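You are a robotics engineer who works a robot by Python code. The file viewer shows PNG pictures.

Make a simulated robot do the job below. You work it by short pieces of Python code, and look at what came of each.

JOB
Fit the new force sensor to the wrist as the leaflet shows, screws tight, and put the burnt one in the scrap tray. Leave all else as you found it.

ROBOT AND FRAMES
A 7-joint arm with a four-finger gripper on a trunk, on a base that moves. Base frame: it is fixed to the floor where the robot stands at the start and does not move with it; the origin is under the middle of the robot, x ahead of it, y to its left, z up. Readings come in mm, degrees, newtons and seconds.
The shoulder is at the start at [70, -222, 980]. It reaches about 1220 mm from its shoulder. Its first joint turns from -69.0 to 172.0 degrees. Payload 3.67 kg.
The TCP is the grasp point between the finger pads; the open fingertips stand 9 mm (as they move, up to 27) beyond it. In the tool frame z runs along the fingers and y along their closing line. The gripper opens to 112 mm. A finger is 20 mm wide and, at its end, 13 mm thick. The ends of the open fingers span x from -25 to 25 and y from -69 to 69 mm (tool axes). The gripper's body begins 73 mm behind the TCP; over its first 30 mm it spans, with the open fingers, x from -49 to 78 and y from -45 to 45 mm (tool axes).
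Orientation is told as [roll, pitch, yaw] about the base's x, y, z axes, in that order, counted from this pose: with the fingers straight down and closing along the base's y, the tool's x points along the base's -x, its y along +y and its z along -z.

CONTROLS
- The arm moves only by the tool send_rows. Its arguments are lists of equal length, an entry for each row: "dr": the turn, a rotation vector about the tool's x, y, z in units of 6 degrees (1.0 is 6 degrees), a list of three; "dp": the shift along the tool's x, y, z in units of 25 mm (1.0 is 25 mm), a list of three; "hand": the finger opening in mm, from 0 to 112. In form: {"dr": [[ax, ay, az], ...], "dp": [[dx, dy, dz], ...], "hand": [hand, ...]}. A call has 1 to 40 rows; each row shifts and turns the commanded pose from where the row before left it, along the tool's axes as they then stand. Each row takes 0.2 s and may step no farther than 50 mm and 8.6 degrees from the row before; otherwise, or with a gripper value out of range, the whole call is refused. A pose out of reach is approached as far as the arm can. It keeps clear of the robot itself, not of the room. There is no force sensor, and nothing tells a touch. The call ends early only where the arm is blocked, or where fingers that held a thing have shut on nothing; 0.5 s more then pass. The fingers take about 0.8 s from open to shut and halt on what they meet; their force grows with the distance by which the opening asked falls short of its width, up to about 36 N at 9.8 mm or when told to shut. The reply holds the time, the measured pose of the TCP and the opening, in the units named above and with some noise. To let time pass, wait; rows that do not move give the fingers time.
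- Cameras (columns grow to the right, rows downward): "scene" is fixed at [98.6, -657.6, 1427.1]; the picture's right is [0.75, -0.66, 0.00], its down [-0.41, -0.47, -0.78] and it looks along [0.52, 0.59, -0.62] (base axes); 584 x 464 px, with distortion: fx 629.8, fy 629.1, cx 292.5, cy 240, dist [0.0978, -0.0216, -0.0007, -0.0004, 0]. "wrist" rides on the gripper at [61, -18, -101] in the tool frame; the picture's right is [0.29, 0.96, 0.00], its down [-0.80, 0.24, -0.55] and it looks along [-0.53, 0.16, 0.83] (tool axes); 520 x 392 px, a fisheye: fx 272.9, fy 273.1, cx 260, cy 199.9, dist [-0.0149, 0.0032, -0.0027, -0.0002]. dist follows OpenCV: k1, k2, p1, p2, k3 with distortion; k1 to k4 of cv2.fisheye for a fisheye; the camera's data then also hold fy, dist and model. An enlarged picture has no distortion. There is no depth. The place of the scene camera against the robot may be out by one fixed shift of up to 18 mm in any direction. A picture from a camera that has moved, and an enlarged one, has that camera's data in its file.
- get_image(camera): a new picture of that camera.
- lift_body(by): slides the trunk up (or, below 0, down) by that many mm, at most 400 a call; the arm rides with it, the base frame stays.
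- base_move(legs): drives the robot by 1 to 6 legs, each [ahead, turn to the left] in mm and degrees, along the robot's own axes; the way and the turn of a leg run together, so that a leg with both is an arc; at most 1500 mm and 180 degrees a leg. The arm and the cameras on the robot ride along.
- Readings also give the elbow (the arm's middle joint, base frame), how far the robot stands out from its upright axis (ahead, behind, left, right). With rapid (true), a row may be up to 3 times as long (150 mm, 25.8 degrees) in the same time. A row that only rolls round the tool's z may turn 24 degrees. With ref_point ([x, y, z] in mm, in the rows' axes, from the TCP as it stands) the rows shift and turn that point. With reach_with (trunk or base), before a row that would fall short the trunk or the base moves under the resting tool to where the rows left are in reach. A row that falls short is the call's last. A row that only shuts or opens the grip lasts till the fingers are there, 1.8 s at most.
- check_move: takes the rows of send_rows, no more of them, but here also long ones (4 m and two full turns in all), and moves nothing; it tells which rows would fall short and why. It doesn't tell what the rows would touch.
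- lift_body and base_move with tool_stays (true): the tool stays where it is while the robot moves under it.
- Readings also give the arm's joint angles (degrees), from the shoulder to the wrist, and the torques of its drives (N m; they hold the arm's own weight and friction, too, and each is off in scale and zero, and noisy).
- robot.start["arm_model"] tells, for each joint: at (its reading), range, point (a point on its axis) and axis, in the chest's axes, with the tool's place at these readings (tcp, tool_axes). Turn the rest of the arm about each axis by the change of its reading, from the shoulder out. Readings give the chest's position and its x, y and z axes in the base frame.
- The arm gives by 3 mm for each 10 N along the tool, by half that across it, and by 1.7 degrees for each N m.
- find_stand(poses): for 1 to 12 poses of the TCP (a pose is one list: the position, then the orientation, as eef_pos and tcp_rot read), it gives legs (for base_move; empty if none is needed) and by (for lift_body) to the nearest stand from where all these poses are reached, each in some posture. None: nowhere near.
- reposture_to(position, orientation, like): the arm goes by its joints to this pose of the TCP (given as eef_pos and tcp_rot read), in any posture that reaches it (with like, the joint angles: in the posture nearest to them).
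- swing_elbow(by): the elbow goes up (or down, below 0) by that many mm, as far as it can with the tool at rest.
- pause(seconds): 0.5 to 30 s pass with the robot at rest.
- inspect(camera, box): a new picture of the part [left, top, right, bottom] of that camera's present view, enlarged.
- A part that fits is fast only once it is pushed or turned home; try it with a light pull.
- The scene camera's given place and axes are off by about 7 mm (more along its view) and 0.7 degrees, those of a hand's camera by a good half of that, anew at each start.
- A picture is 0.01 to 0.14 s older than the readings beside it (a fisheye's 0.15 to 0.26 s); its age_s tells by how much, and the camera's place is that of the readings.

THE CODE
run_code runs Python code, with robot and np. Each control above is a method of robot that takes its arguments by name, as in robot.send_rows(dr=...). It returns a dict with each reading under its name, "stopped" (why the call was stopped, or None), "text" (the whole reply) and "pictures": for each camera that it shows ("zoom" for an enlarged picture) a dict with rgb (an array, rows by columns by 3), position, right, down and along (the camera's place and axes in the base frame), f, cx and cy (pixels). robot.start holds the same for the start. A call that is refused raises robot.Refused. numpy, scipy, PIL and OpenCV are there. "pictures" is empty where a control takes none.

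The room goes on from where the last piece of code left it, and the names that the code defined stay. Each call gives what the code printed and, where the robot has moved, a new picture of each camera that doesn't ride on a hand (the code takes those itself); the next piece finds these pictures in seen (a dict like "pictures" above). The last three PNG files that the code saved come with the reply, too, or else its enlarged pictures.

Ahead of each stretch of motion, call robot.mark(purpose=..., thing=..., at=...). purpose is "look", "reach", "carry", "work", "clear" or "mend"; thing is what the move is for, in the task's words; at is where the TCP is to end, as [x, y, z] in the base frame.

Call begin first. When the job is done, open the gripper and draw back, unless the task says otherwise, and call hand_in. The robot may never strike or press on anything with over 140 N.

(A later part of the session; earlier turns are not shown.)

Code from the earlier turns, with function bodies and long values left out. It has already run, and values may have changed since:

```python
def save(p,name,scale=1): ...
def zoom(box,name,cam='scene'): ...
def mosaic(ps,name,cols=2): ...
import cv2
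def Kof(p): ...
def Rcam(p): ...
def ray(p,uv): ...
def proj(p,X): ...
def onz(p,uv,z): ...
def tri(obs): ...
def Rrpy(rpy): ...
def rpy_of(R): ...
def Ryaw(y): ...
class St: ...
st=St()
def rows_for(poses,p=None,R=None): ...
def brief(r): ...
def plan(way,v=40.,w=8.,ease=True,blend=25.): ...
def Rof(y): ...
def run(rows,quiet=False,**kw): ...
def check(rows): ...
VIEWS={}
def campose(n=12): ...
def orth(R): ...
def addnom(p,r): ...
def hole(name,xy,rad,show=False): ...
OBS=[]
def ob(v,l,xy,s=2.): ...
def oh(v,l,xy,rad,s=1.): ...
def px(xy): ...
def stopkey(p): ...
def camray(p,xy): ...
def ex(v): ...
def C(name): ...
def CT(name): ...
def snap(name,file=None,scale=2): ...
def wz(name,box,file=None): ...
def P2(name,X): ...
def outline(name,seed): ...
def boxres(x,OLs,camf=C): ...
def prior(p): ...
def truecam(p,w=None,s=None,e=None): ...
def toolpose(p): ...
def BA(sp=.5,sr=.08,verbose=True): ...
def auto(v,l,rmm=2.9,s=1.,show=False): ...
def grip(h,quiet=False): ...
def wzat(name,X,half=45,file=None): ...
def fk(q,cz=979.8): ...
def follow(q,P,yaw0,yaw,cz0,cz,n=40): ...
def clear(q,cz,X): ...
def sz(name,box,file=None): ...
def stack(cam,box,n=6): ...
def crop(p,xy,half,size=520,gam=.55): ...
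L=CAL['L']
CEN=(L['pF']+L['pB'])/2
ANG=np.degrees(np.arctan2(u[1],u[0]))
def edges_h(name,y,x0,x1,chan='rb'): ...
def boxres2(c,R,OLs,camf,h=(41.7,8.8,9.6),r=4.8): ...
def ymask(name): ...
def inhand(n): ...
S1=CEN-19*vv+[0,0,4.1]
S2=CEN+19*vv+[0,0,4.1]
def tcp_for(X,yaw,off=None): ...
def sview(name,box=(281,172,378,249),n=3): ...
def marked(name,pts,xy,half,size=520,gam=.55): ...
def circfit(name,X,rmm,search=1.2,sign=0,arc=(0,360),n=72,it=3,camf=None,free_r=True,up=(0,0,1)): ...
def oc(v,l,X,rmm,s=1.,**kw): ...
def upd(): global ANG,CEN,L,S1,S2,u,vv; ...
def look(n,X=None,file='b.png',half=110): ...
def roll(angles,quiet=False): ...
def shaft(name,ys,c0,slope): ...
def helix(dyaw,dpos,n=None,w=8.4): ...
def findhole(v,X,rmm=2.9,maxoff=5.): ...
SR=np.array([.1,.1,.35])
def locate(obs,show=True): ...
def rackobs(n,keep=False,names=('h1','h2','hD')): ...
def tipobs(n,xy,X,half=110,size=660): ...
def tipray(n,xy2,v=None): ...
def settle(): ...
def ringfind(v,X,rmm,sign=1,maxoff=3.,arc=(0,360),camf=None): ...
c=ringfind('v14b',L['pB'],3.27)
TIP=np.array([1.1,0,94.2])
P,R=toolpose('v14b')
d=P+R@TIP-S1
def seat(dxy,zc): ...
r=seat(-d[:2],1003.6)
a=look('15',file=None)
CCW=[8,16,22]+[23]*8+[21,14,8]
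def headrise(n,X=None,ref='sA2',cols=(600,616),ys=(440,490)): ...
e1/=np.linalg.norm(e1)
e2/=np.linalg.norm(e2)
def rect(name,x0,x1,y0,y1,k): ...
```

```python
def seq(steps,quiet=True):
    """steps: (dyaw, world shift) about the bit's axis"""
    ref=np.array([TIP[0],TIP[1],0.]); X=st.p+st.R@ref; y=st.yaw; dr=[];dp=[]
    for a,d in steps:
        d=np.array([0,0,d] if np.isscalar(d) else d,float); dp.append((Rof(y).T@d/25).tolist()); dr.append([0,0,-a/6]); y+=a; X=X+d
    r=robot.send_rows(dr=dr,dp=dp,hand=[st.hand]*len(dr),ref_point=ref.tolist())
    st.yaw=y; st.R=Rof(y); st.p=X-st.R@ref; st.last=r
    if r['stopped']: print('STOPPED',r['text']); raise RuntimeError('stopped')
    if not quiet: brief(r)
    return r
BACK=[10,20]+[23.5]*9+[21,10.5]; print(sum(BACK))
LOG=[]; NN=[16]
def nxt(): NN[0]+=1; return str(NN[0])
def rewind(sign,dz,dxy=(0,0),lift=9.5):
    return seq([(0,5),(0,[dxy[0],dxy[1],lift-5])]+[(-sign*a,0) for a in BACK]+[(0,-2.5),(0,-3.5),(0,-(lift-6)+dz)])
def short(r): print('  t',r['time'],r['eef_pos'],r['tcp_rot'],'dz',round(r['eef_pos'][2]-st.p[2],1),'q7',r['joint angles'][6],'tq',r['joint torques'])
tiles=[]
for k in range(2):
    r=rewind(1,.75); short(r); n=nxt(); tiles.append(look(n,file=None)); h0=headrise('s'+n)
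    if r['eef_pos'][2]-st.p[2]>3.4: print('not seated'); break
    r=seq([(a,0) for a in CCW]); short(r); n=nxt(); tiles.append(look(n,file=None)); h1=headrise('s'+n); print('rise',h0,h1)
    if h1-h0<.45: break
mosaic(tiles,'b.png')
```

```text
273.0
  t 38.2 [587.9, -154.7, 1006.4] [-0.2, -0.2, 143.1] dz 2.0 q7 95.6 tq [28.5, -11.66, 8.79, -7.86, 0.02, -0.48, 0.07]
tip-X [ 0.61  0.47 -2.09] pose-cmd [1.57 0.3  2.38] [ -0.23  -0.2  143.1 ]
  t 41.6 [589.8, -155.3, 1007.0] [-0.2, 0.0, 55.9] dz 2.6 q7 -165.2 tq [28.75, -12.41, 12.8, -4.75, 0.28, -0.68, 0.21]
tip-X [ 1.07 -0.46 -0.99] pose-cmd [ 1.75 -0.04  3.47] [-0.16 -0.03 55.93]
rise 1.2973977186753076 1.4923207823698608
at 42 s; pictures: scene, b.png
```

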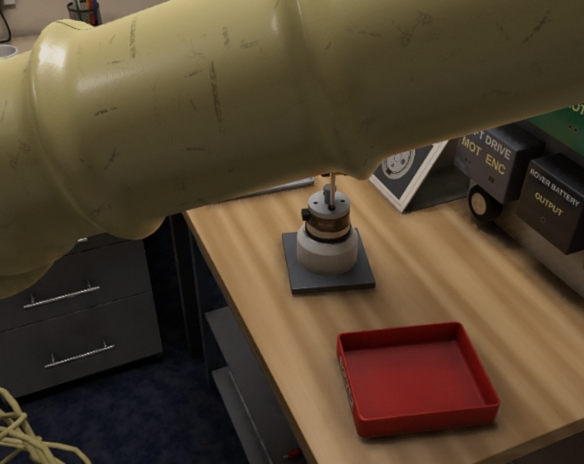

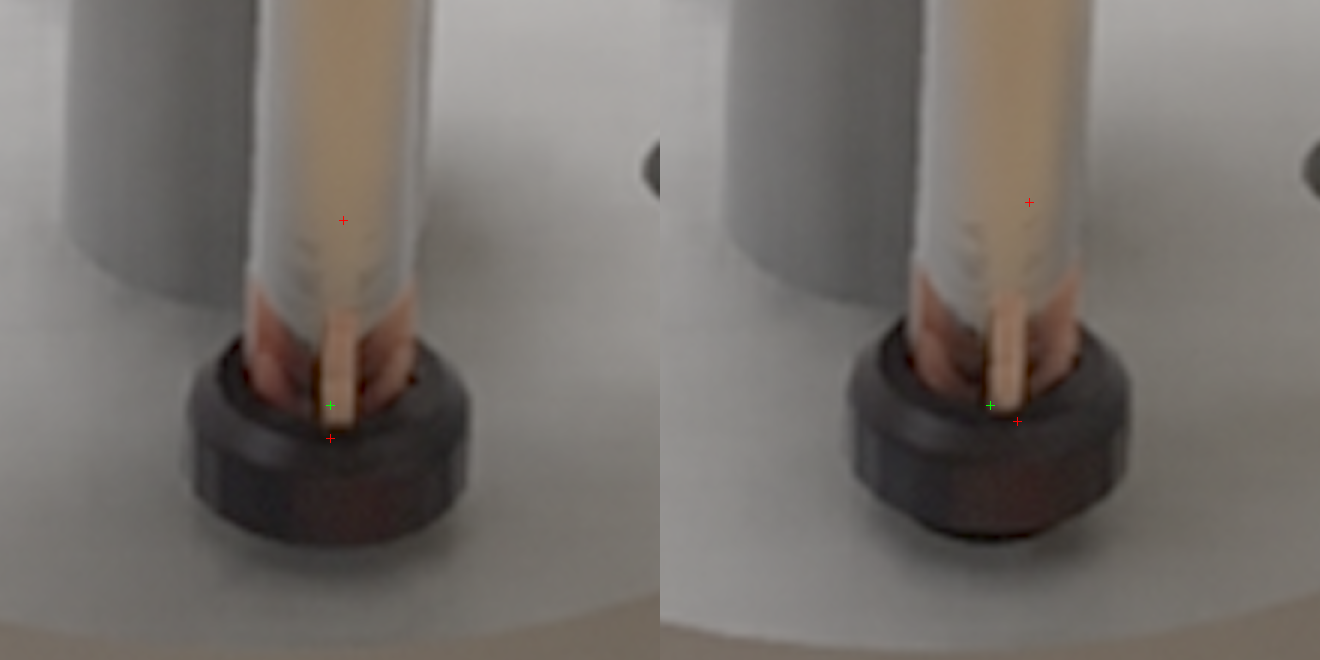

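```python
def headrise(n,ref='sA2'):
    out=[]
    for k in (ref,n):
        A=cv2.resize(VIEWS[k]['rgb'].astype(np.float32).mean(2),None,fx=2,fy=2,interpolation=cv2.INTER_CUBIC); v=[]
        for c in (568,645):
            a=A[350:440,c:c+6].mean(1); g=-np.diff(a); i=np.argmax(g[2:-2])+2; w=g[i-2:i+3].clip(0)**2; v.append((w*np.arange(i-2,i+3)).sum()/w.sum())
        out.append(np.mean(v))
    return round(float((out[0]-out[1])/7.3),2)
print([headrise(n) for n in ('s9','s10','s11','s12','s14','s15','s16','s17','s18')])
tiles=[]
for k in range(2):
    r=rewind(1,.75,(-.3,0) if k==0 else (0,0)); short(r); n=nxt(); tiles.append(look(n,file=None)); h0=headrise('s'+n)
    if r['eef_pos'][2]-st.p[2]>3.4: print('not seated'); break
    r=seq([(a,0) for a in CCW]); short(r); n=nxt(); tiles.append(look(n,file=None)); h1=headrise('s'+n); print('rise',h0,h1)
    if h1-h0<.55: break
mosaic(tiles,'b.png')
```

```text
[-0.1, 0.02, 0.46, 0.62, 0.52, 0.52, 1.33, 1.29, 2.01]
  t 45.4 [587.5, -155.1, 1007.6] [-0.3, 0.0, 143.3] dz 2.5 q7 94.6 tq [29.76, -10.68, 9.22, -9.6, 0.0, -0.45, 0.24]
tip-X [ 0.41  0.31 -1.41] pose-cmd [1.29 0.25 2.31] [ -0.31   0.03 143.3 ]
  t 48.6 [588.9, -154.9, 1007.9] [-0.2, 0.1, 55.7] dz 2.8 q7 -165.0 tq [29.22, -12.4, 12.38, -5.28, 0.24, -0.67, 0.11]
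tip-X [ 0.17 -1.03 -0.85] pose-cmd [ 1.08 -0.36  2.87] [-0.29  0.06 55.76]
rise 1.99 2.79
  t 52.4 [586.5, -155.6, 1007.4] [0.0, 0.1, 143.2] dz 1.5 q7 94.2 tq [29.75, -11.09, 8.78, -7.48, 0.39, -0.55, 0.14]
tip-X [-0.42 -0.08 -0.6 ] pose-cmd [0.66 0.19 2.37] [ -0.08   0.06 143.27]
  t 55.6 [589.4, -154.1, 1009.0] [-0.4, -0.2, 56.0] dz 3.1 q7 -165.0 tq [28.74, -11.78, 14.04, -5.22, 0.4, -0.58, 0.13]
tip-X [1.14 0.05 0.29] pose-cmd [1.67 0.47 3.26] [-0.39 -0.19 55.98]
rise 2.77 3.39
at 56 s; pictures: scene, b.png
```

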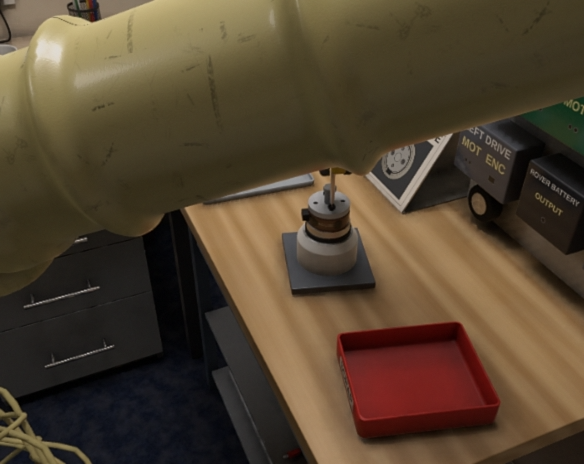

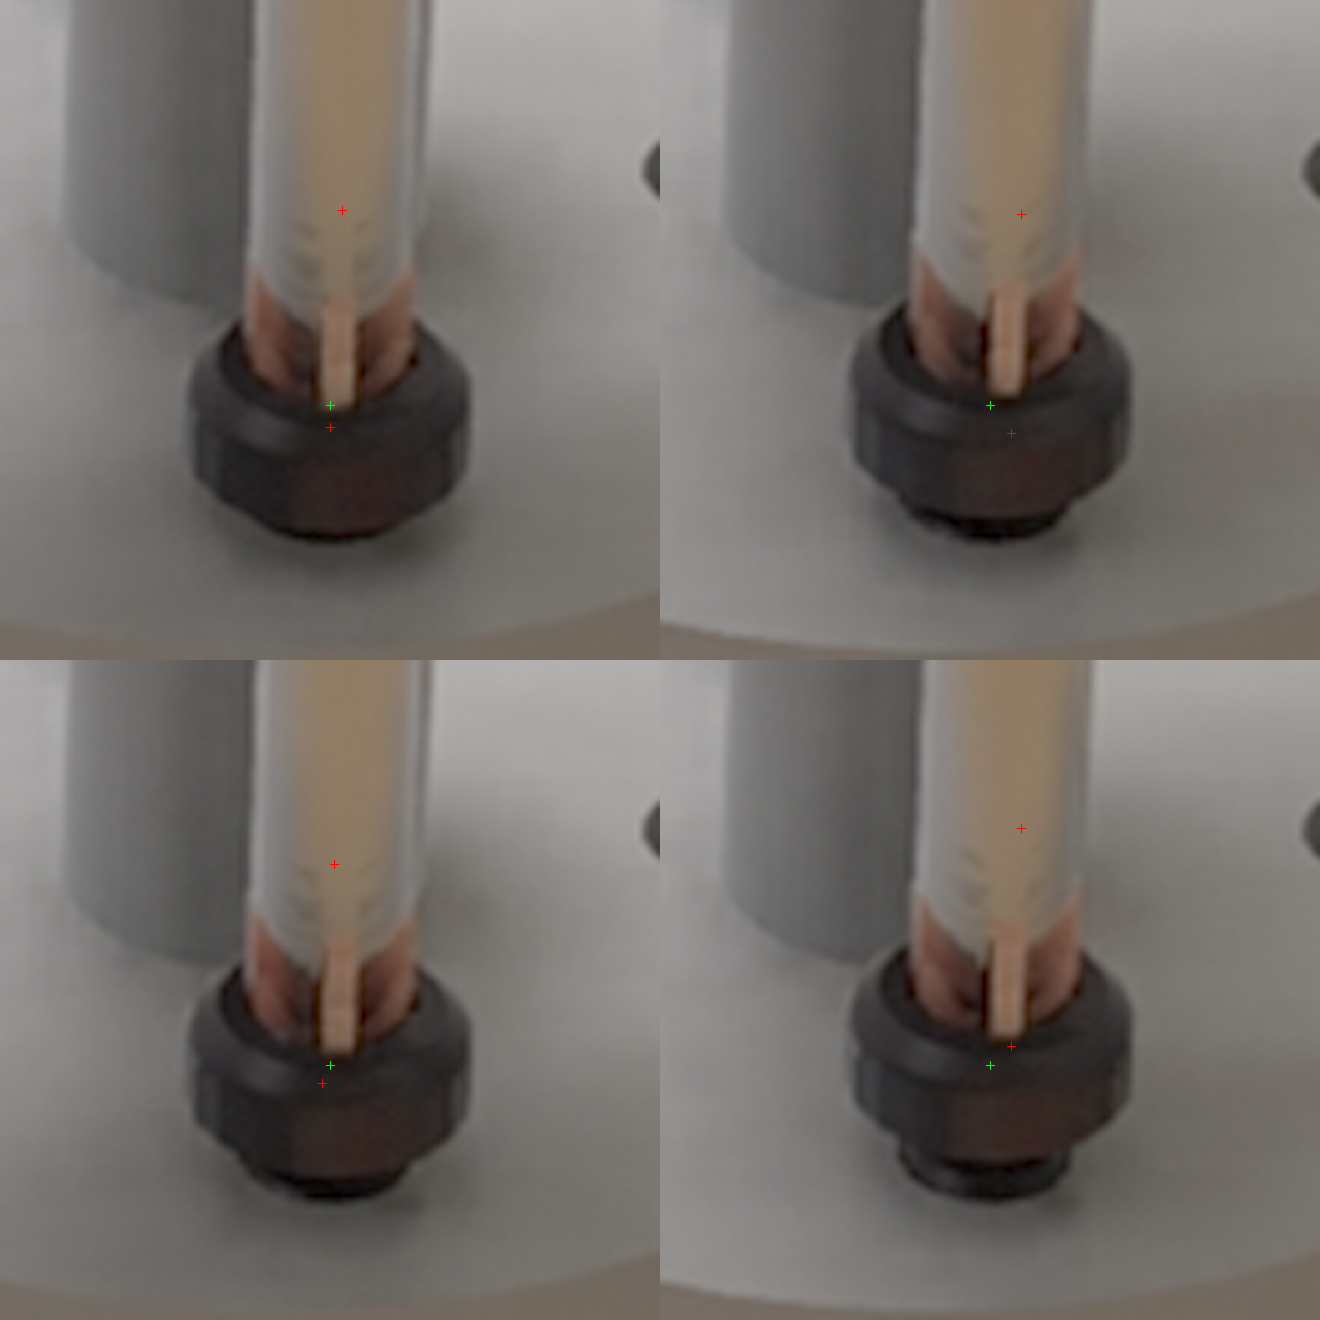

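```python
tiles=[]
for k in range(2):
    r=rewind(1,.7); short(r); n=nxt(); tiles.append(look(n,file=None)); h0=headrise('s'+n)
    if r['eef_pos'][2]-st.p[2]>3.4: print('not seated'); break
    r=seq([(a,0) for a in CCW]); short(r); n=nxt(); tiles.append(look(n,file=None)); h1=headrise('s'+n); print('rise',h0,h1)
    if h1-h0<.55: break
mosaic(tiles,'b.png')
```

```text
t 59.4 [587.3, -155.5, 1008.1] [-0.2, 0.1, 143.2] dz 1.5 q7 93.4 tq [26.89, -10.15, 7.83, -8.81, 0.01, -0.38, 0.17]
tip-X [-0.35 -0.45  0.49] pose-cmd [ 0.57 -0.41  2.76] [ -0.25   0.05 143.21]
  t 62.6 [589.3, -154.3, 1010.5] [-0.1, 0.0, 56.0] dz 3.9 q7 -165.4 tq [29.5, -11.56, 12.79, -5.19, 0.07, -0.68, 0.22]
tip-X [0.87 0.19 1.89] pose-cmd [1.82 0.55 4.16] [-0.15 -0.08 56.05]
rise 3.36 4.15
  t 66.3 [587.7, -154.2, 1008.9] [0.1, 0.0, 143.1] dz 1.6 q7 92.4 tq [27.06, -9.13, 7.63, -8.69, -0.21, -0.76, 0.01]
tip-X [0.1  0.6  0.77] pose-cmd [1.37 0.94 2.33] [  0.02  -0.01 143.1 ]
  t 69.5 [588.6, -155.1, 1009.8] [-0.2, -0.4, 56.0] dz 2.5 q7 -165.5 tq [28.21, -11.55, 12.88, -5.06, -0.05, -0.58, 0.29]
tip-X [ 0.73 -0.13  1.42] pose-cmd [ 1.23 -0.16  2.99] [-0.25 -0.43 56.05]
rise 4.13 4.7
at 69 s; pictures: scene, b.png
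```

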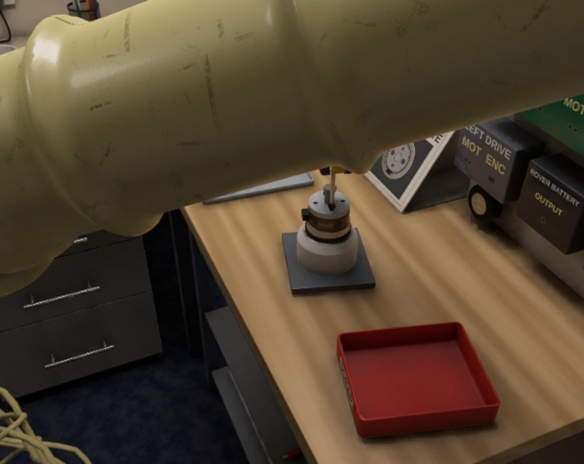

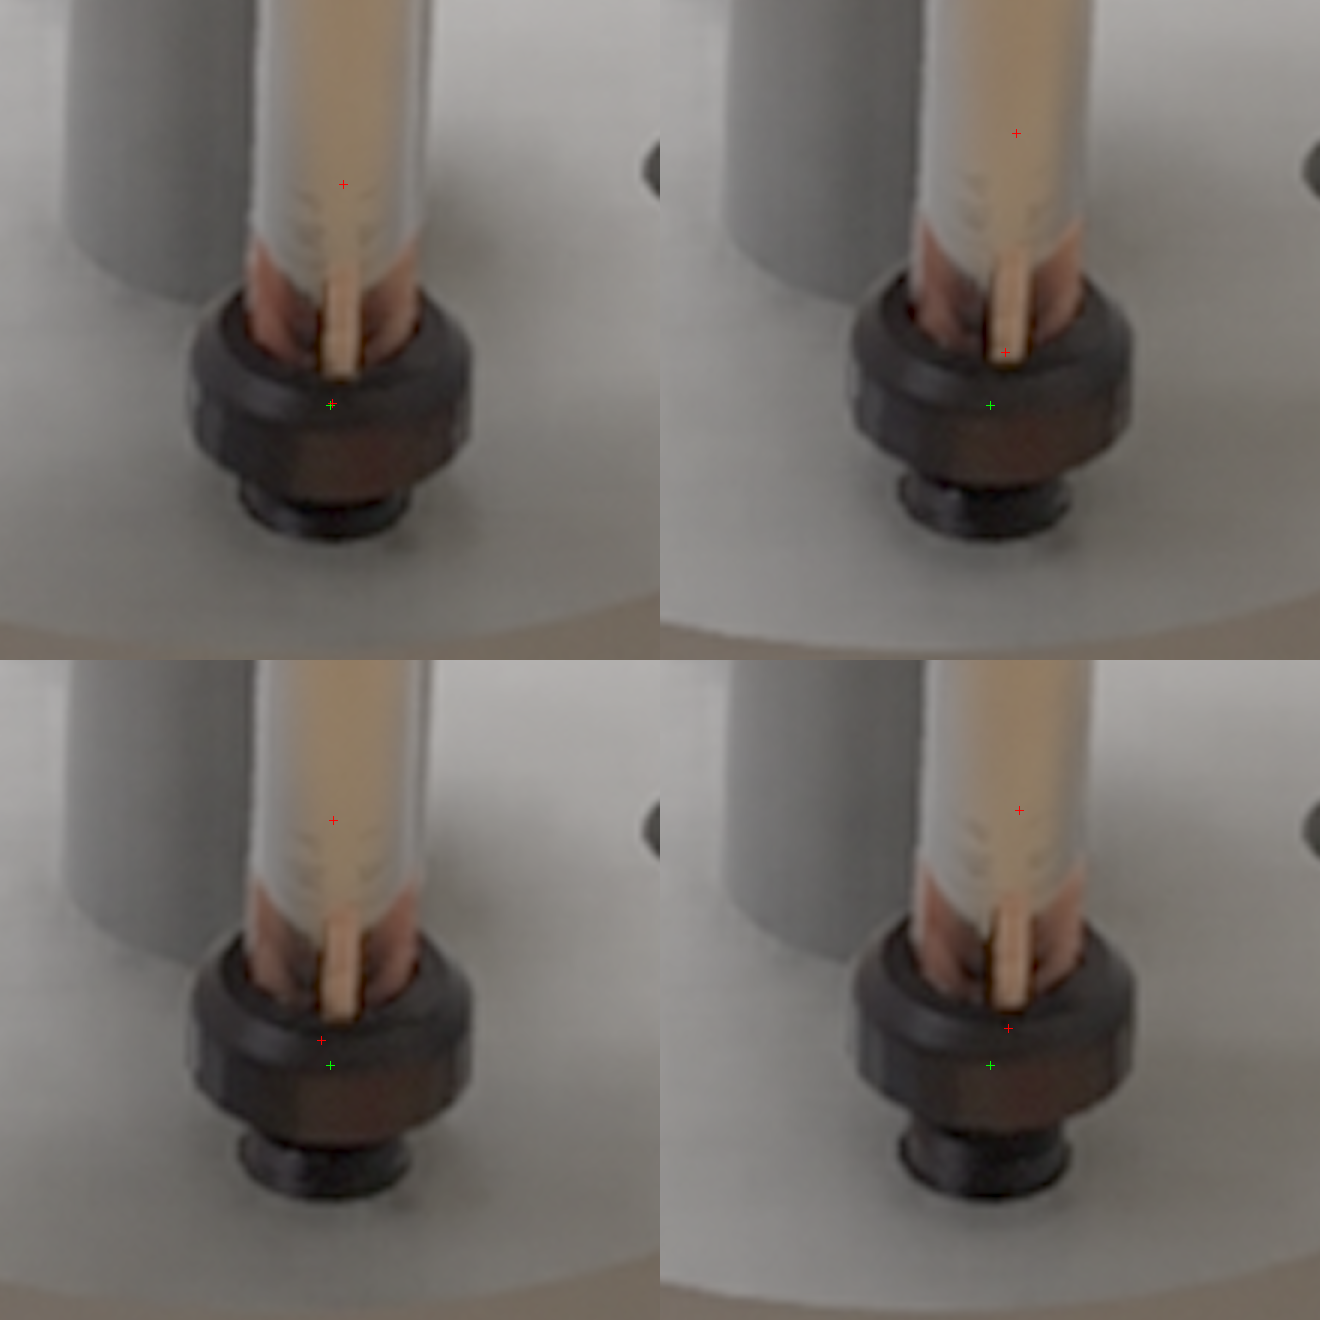

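```python
tiles=[]
for k in range(1):
    r=rewind(1,.6); short(r); n=nxt(); tiles.append(look(n,file=None)); h0=headrise('s'+n)
    if r['eef_pos'][2]-st.p[2]>3.4: print('not seated'); break
    r=seq([(a,0) for a in CCW]); short(r); n=nxt(); tiles.append(look(n,file=None)); h1=headrise('s'+n); print('rise',h0,h1)
mosaic(tiles,'b.png')
```

```text
t 73.3 [587.3, -154.7, 1011.0] [0.2, 0.2, 143.0] dz 3.1 q7 91.8 tq [27.09, -10.57, 7.71, -9.04, -0.13, -1.17, 0.14]
tip-X [-0.31  0.09  2.29] pose-cmd [0.83 0.75 3.26] [  0.13   0.17 143.  ]
  t 76.5 [589.1, -155.7, 1009.2] [-0.1, -0.2, 56.2] dz 1.3 q7 -165.6 tq [29.76, -11.83, 14.62, -6.38, -0.08, -0.4, 0.31]
tip-X [ 1.38 -1.02  1.14] pose-cmd [ 2.16 -0.92  2.11] [-0.16 -0.26 56.17]
rise 4.74 4.72
at 77 s; pictures: scene, b.png
```

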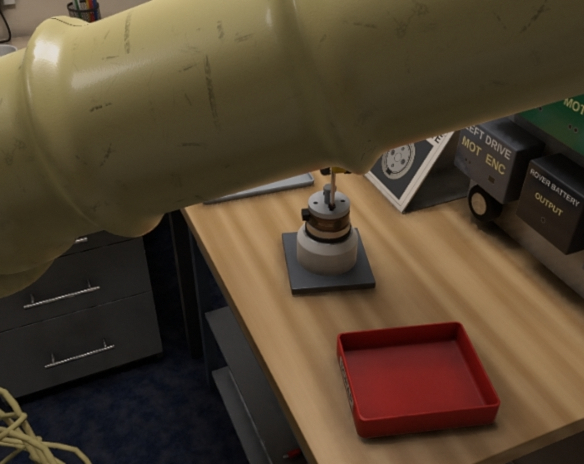

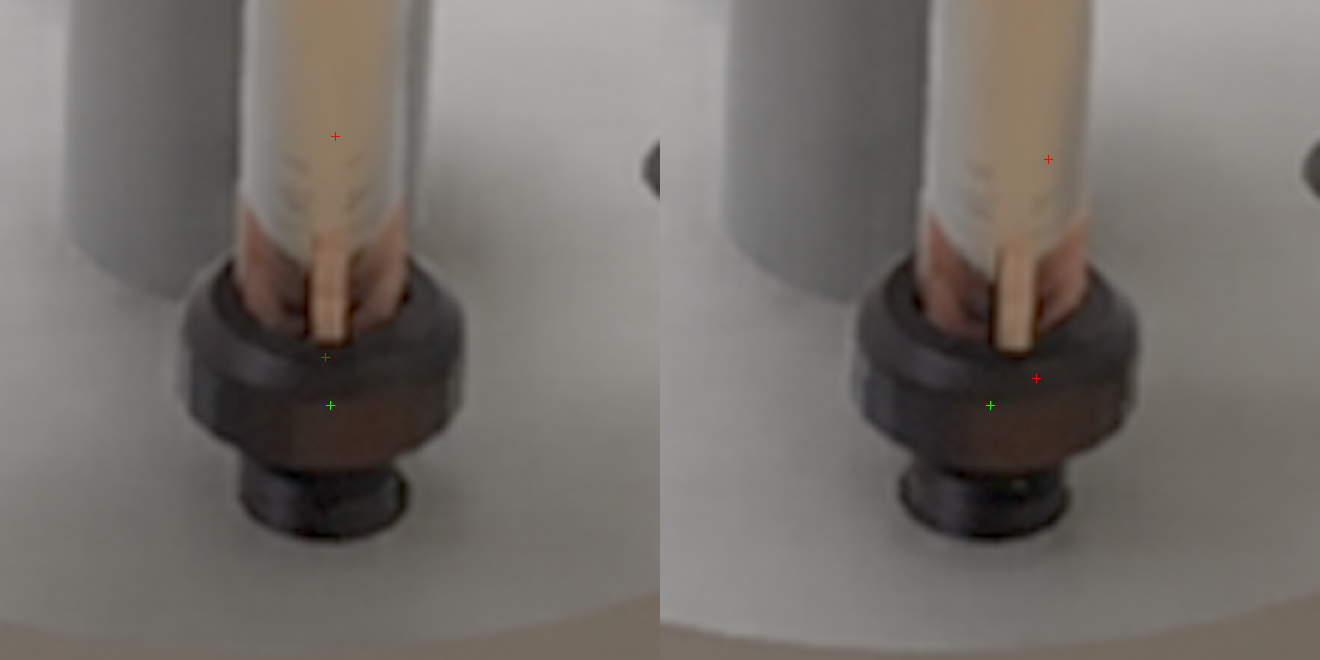

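```python
Y0=ANG-180
Xn=st.p+st.R@[TIP[0],TIP[1],0]; Xt=S2+[-1.2,-.7,TIP[2]+3.5]; d=Xt-Xn; dy=Y0-st.yaw; print(d,dy)
robot.mark(purpose='reach',thing='second screw, with the screwdriver',at=Xt.tolist())
up=1042-Xn[2]; dn=Xt[2]-1042; rest=dy+8.4*6+5
steps=[(0,7),(-8.4,up-17),(-8.4,[d[0]*.1,d[1]*.1,10]),(-8.4,[d[0]*.4,d[1]*.4,1]),(-8.4,[d[0]*.38,d[1]*.38,0]),(-8.4,[d[0]*.12,d[1]*.12,-1])]+[(rest/10,0)]*10+[(-8.4,dn*.5),(-5,dn*.35),(0,dn*.15),(0,0)]
seq(steps,False)
n=nxt(); look(n,S2); wz('v'+n+'b',[235,75,335,175],'a.png'); save(VIEWS['v'+n],'c.png',2); print(n)
```

```text
[21.13 31.23  4.47] -269.83006236981225
t 80.8 pos [609.2, -125.4, 1012.4] rot [-0.1, 0.0, 146.5] gap 17.2 stop None 
  q [147.8, 14.5, 22.6, 121.9, 140.1, 38.6, 79.4] tq [31.8, -4.34, 7.0, -11.39, 0.02, -0.58, 0.07] elbow [370.5, -338.7, 1590.4] chest [-0.3, -0.9, 1180.3]
tip-X [ 0.79 -1.32  3.57] pose-cmd [ 2.01 -0.81  0.07] [ -0.08  -0.07 146.52]
29
at 81 s; pictures: scene, b.png, a.png, c.png
```

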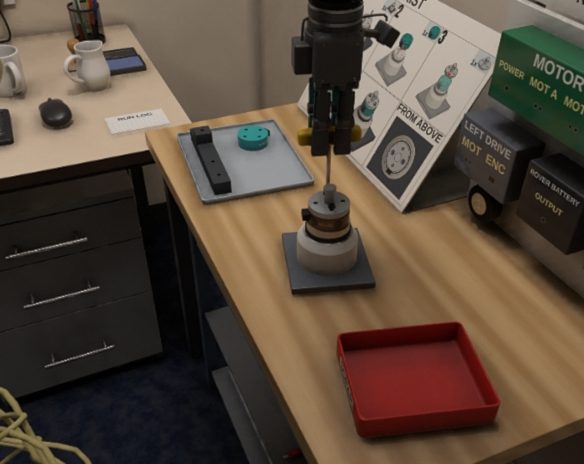

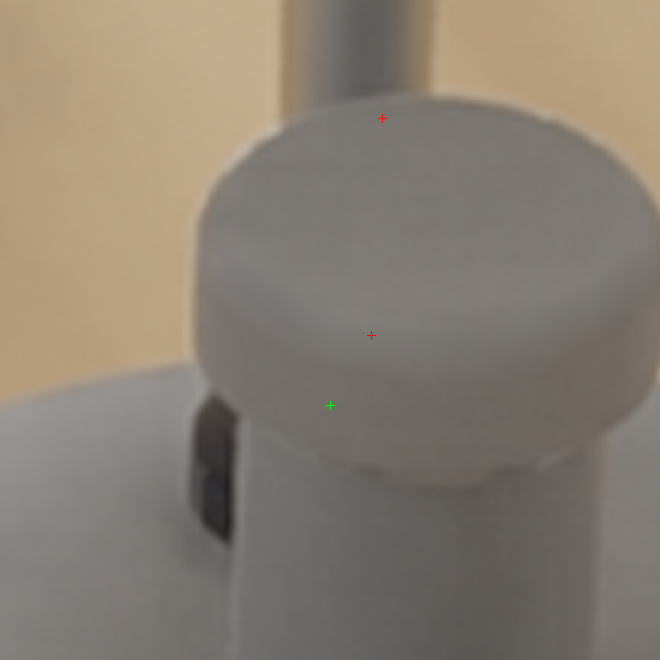

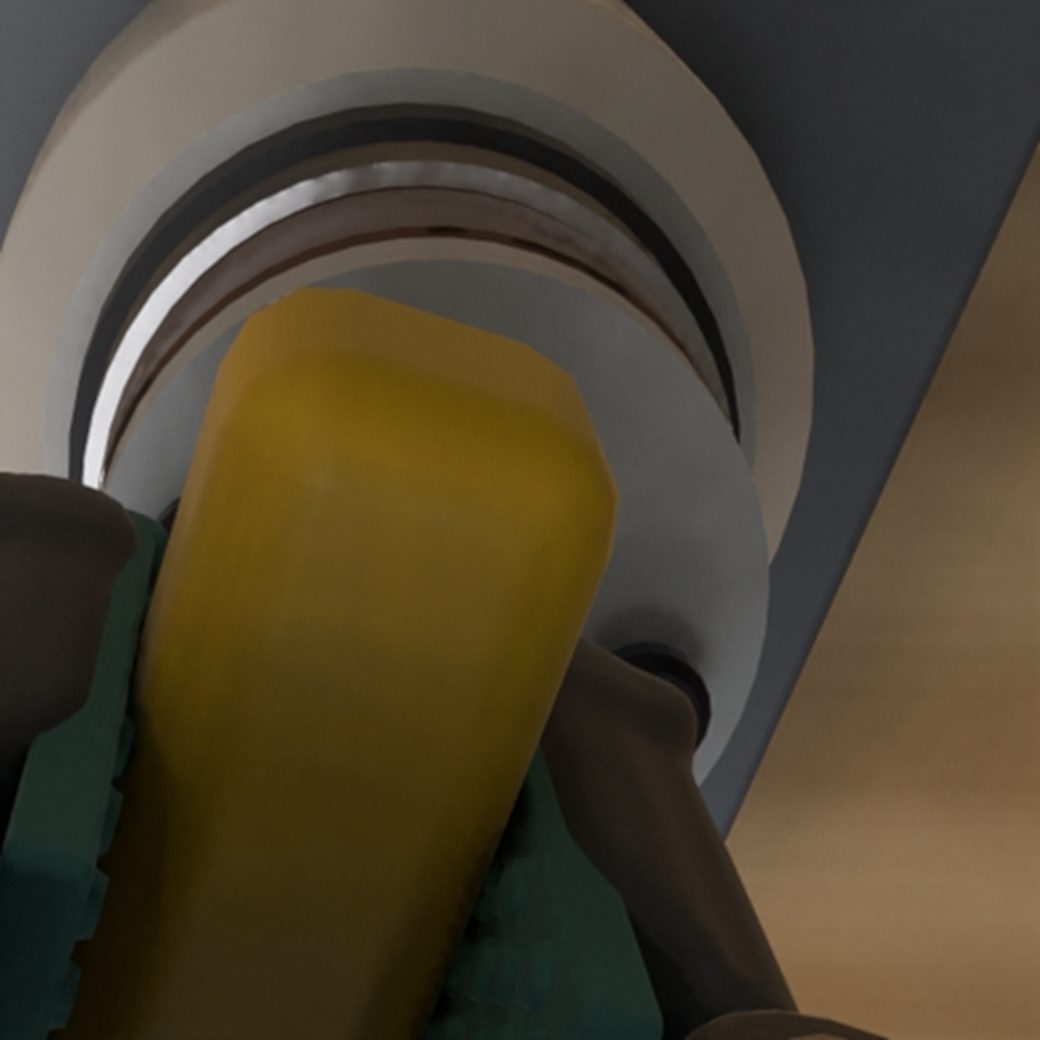

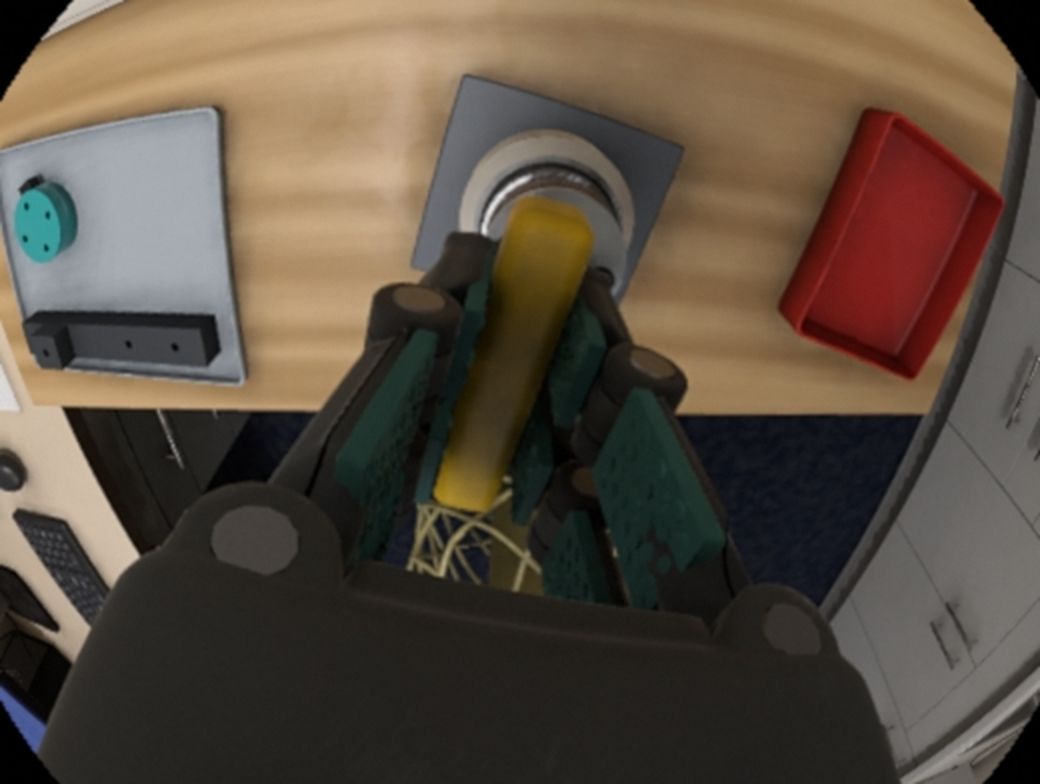

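```python
wz('v29c',[195,25,355,165],'a.png')
for l in ('bs1','bs2','bs4'): print(l,P2('v29c',L[l]))
q=C('v29b')
for xy in ((768,600),(752,695),(720,760),(752,470),(450,259),(560,280),(650,335)):
    X=onz(q,px(xy),CEN[2])-CEN; print(xy,round(np.degrees(np.arctan2(X[1],X[0]))),round(np.linalg.norm(X),2))
print(shaft('s29',[20,60,100,125],578,-.05)); P,R=toolpose('v29'); print(P2('s29',[P+R@(TIP*k) for k in (.75,.8,.85,.9)]),P2('s29',[S2+[0,0,z] for z in (14,27)]))
print(robot.check_move(dr=[[0,0,-a/6] for a in CCW],dp=[[0,0,0]]*len(CCW),hand=[0]*len(CCW))['text'])
```

```text
bs1 [111.08 828.35]
bs2 [238.62 200.65]
bs4 [895.63 444.45]
(768, 600) -102 30.07
(752, 695) -118 30.12
(720, 760) -130 29.84
(752, 470) -81 30.49
(450, 259) -20 29.77
(560, 280) -37 30.09
(650, 335) -54 30.05
[[ 20.  543.3 592.7 568. ]
 [ 60.  541.2 591.3 566.3]
 [100.  539.6 589.7 564.6]
 [125.  538.2 588.7 563.4]]
[[574.86  41.77]
 [573.61  76.55]
 [572.37 111.1 ]
 [571.13 145.42]] [[559.44 135.59]
 [563.9   40.02]]
every row is in reach
at 81 s; pictures: scene, a.png
```

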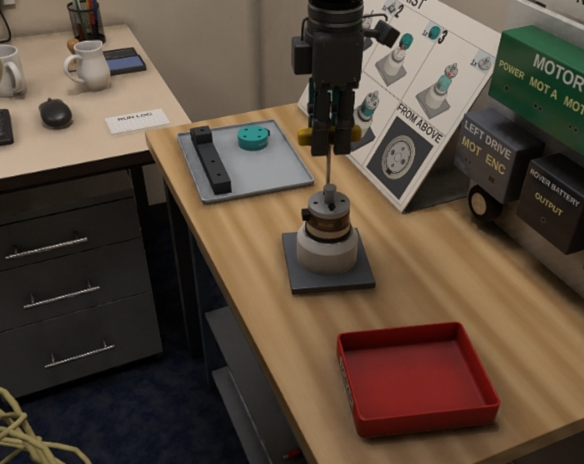

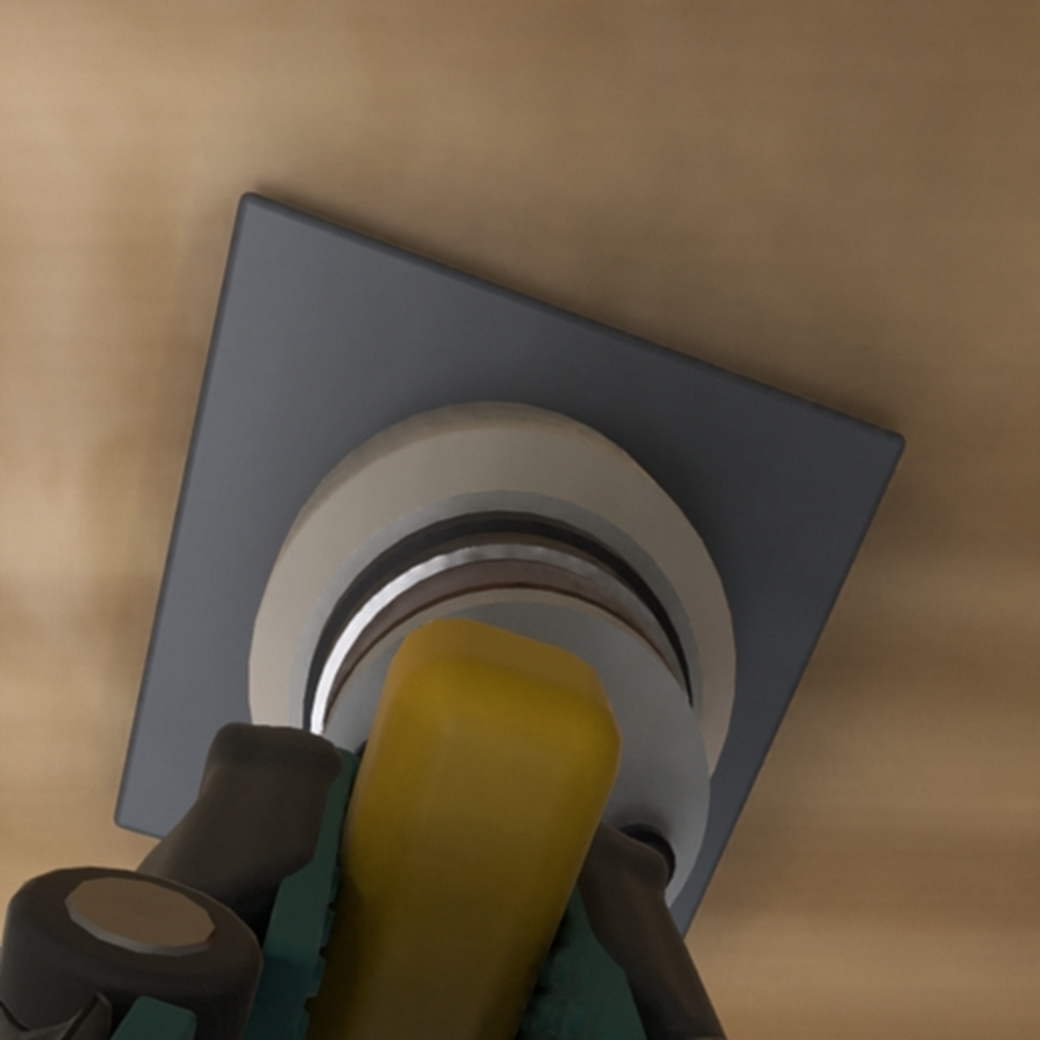

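```python
robot.mark(purpose='work',thing='second screw',at=[float(st.p[0]),float(st.p[1]),1005.])
dz=1001.3-st.p[2]
r=seq([(0,[-.5,.1,-2]),(0,-3.5),(0,-3),(0,dz+8.5)]); short(r)
tiles=[]; n=nxt(); tiles.append(look(n,S2,None))
if r['eef_pos'][2]<1006.2:
    r=seq([(a,0) for a in (5,8,12,16)]+[(8,1.5)]+[(a,0) for a in [18]+[23]*7+[20,14,8]]); short(r); print(st.yaw)
    n=nxt(); tiles.append(look(n,S2,None))
mosaic(tiles,'b.png')
```

```text
t 81.7 [608.1, -123.8, 1006.4] [0.0, 0.2, 146.6] dz 5.1 q7 79.9 tq [27.16, -6.09, 5.34, -8.32, 0.27, -0.73, 0.16]
tip-X [-0.09 -0.53 -2.73] pose-cmd [1.38 0.11 4.79] [ -0.06   0.13 146.56]
at 82 s; pictures: scene, b.png
```

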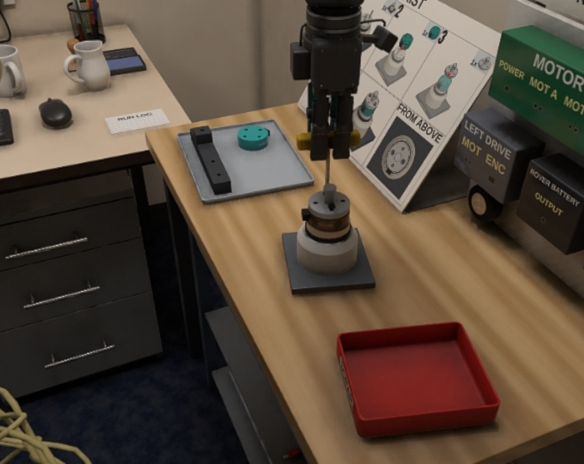

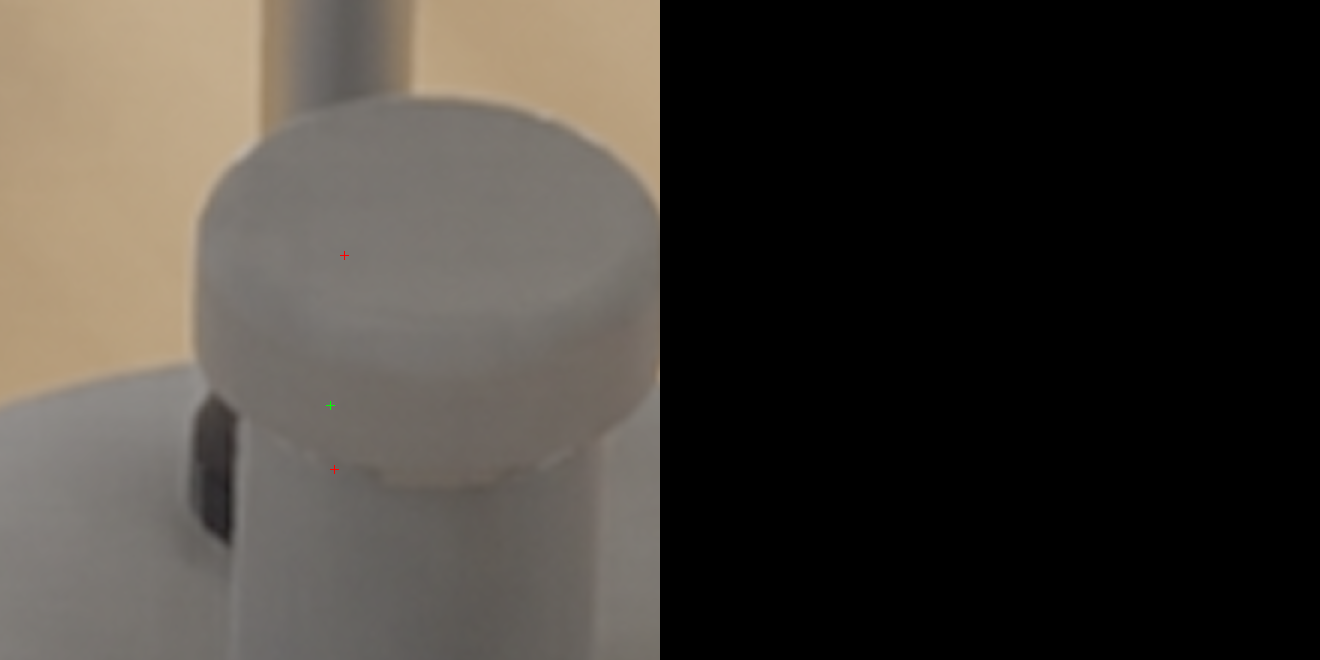

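```python
def rise2(n,ref='s29'):
    out=[]
    for k in (ref,n):
        A=cv2.resize(VIEWS[k]['rgb'].astype(np.float32).mean(2),None,fx=2,fy=2,interpolation=cv2.INTER_CUBIC)
        a=A[235:300,514:520].mean(1); g=np.diff(a); i=np.argmax(g[2:-2])+2; w=g[i-2:i+3].clip(0)**2; out.append((w*np.arange(i-2,i+3)).sum()/w.sum())
    return round(float((out[0]-out[1])/7.2),2)
r=seq([(a,0) for a in (5,8,12,16)]+[(8,1.5)]+[(a,0) for a in [18]+[23]*7+[20,14,8]],False); short(r); print(st.yaw)
n=nxt(); tiles.append(look(n,S2,None)); print(rise2('s'+n))
mosaic(tiles,'b.png')
```

```text
t 85.3 pos [609.5, -124.1, 1006.5] rot [-0.4, -0.3, 56.1] gap 17.2 stop None 
  q [122.2, 41.2, 57.8, 122.1, 105.4, 69.9, -164.7] tq [32.24, -11.25, 13.95, -5.3, 0.45, -0.8, 0.24] elbow [431.6, -540.1, 1380.0] chest [-0.2, -1.0, 1180.4]
  t 85.3 [609.5, -124.1, 1006.5] [-0.4, -0.3, 56.1] dz 3.7 q7 -164.7 tq [32.24, -11.25, 13.95, -5.3, 0.45, -0.8, 0.24]
56.27143899829912
tip-X [ 0.59 -1.11 -2.17] pose-cmd [ 1.4  -0.51  3.85] [-0.45 -0.31 56.09]
0.6
at 85 s; pictures: scene, b.png
```

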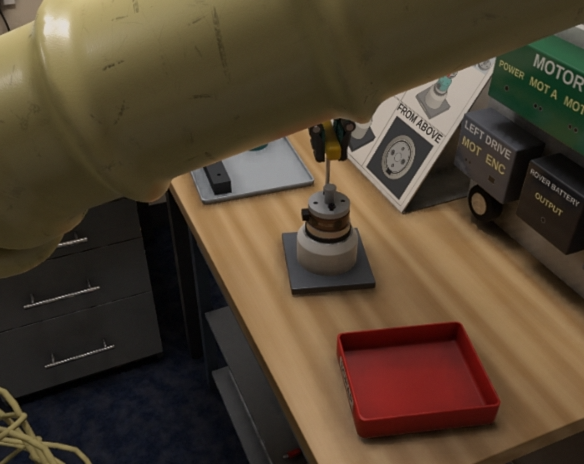

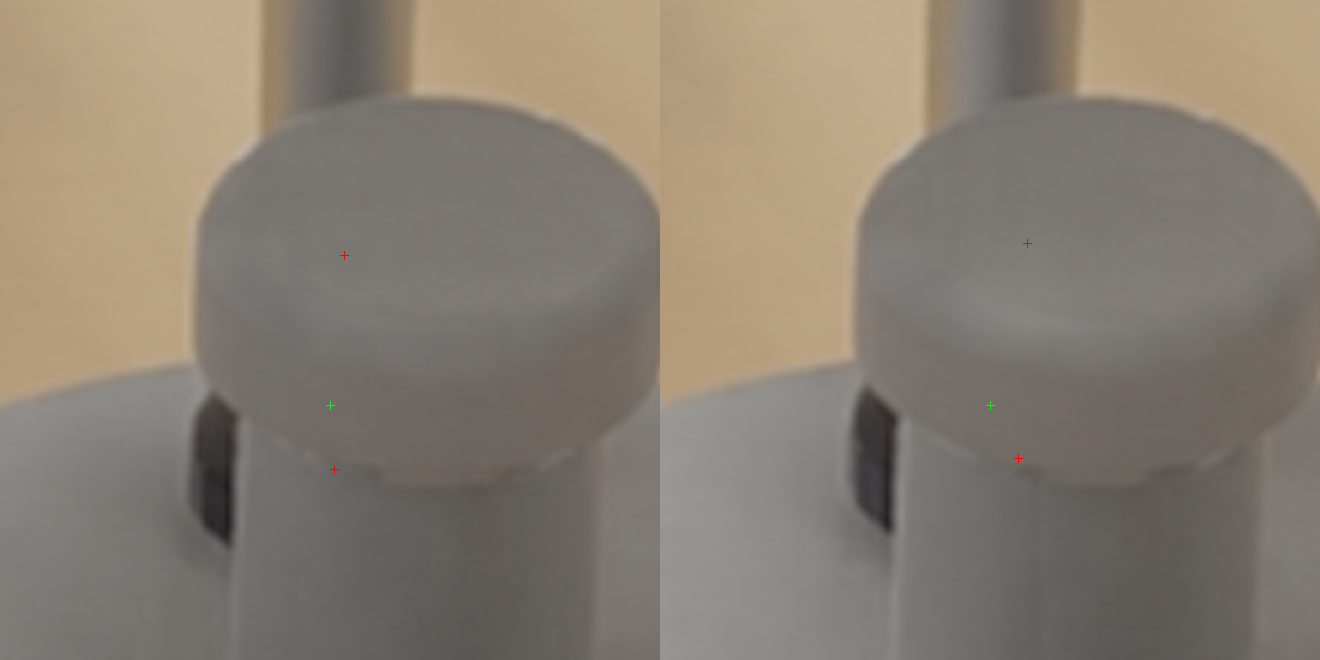

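```python
tiles=[]
for k in range(6):
    r=rewind(1,.72); short(r); n=nxt(); look(n,S2,None); h0=rise2('s'+n)
    if r['eef_pos'][2]-st.p[2]>4: print('not seated'); break
    r=seq([(a,0) for a in CCW]); short(r); n=nxt(); tiles.append(look(n,S2,None)); h1=rise2('s'+n); print('rise',k+2,h0,h1)
    if h1-h0<.45: break
mosaic(tiles,'b.png',3)
```

```text
t 89.0 [608.7, -124.1, 1007.1] [0.0, 0.5, 143.3] dz 3.6 q7 84.8 tq [28.57, -4.81, 6.19, -8.53, 0.31, -0.45, 0.13]
tip-X [ 0.58 -1.07 -2.06] pose-cmd [ 1.66 -0.15  3.23] [ -0.07   0.42 143.3 ]
  t 92.3 [611.5, -123.7, 1006.3] [0.0, -0.6, 56.2] dz 2.8 q7 -165.1 tq [29.31, -10.55, 12.51, -4.66, 0.57, 0.0, 0.08]
tip-X [ 1.53 -0.46 -2.39] pose-cmd [ 2.57 -0.63  2.91] [-0.07 -0.61 56.24]
rise 2 0.61 1.4
  t 96.2 [608.1, -123.6, 1005.8] [-0.1, 0.2, 143.3] dz 1.6 q7 84.5 tq [29.19, -6.11, 6.5, -8.95, 0.22, -0.65, 0.12]
tip-X [ 0.06  0.14 -2.24] pose-cmd [1.32 0.67 2.33] [ -0.19   0.19 143.29]
  t 99.4 [609.7, -123.4, 1007.7] [-0.2, -0.2, 56.2] dz 3.5 q7 -165.0 tq [29.81, -11.25, 12.97, -4.14, 0.74, -0.87, 0.18]
tip-X [ 0.47 -0.85 -1.04] pose-cmd [ 1.59 -0.33  3.54] [-0.27 -0.24 56.21]
rise 3 1.43 2.18
  t 103.3 [608.2, -124.6, 1008.4] [-0.1, 0.2, 143.2] dz 3.4 q7 84.0 tq [28.74, -4.89, 5.89, -9.78, 0.36, -0.35, 0.15]
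tip-X [ 0.21 -0.98 -0.76] pose-cmd [ 1.44 -0.38  3.09] [ -0.17   0.23 143.28]
  t 106.5 [608.5, -123.9, 1008.8] [-0.5, -0.6, 55.9] dz 3.8 q7 -164.5 tq [29.22, -10.99, 12.44, -4.4, 0.67, -0.08, 0.1]
tip-X [ 0.07 -0.65 -0.2 ] pose-cmd [ 0.4  -0.46  3.66] [-0.56 -0.67 55.93]
rise 4 2.19 3.0
  t 110.4 [608.9, -123.4, 1008.3] [0.0, 0.5, 143.5] dz 2.6 q7 83.4 tq [27.46, -4.87, 5.47, -8.25, 0.29, -0.35, 0.15]
tip-X [ 0.84 -0.36 -0.37] pose-cmd [1.87 0.57 2.75] [ -0.08   0.45 143.43]
  t 113.7 [610.1, -123.9, 1009.4] [-0.3, -0.3, 56.1] dz 3.7 q7 -164.9 tq [30.48, -12.11, 12.07, -4.41, 0.7, -0.69, 0.29]
tip-X [ 0.72 -0.64  0.44] pose-cmd [ 1.62 -0.14  3.58] [-0.37 -0.32 56.09]
rise 5 3.01 3.66
  t 117.6 [608.4, -123.4, 1008.6] [0.0, 0.0, 143.3] dz 2.2 q7 83.0 tq [27.41, -5.79, 5.48, -8.52, 0.12, -0.45, 0.14]
tip-X [-0.25  0.16  0.18] pose-cmd [1.4  0.64 2.6 ] [ -0.08  -0.02 143.29]
  t 120.8 [610.1, -123.5, 1010.2] [-0.1, -0.2, 56.2] dz 3.8 q7 -165.2 tq [29.5, -11.6, 12.89, -4.17, 0.73, -0.84, 0.3]
tip-X [ 0.48 -0.57  2.  ] pose-cmd [ 1.78 -0.11  4.42] [-0.16 -0.21 56.23]
rise 6 3.67 4.5
  t 124.5 [608.7, -124.3, 1010.1] [-0.1, 0.1, 143.4] dz 3.0 q7 82.5 tq [29.73, -5.39, 5.61, -8.96, 0.32, -0.1, 0.11]
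tip-X [-0.3  -0.36  1.66] pose-cmd [1.09 0.19 3.36] [ -0.13   0.13 143.4 ]
  t 127.8 [610.5, -123.6, 1010.0] [-0.4, -0.4, 56.3] dz 2.9 q7 -165.0 tq [29.56, -12.01, 12.72, -4.03, 0.86, -0.16, 0.13]
tip-X [ 0.98 -0.74  1.37] pose-cmd [ 1.69 -0.27  3.07] [-0.45 -0.4  56.34]
rise 7 4.49 4.5
at 128 s; pictures: scene, b.png
```

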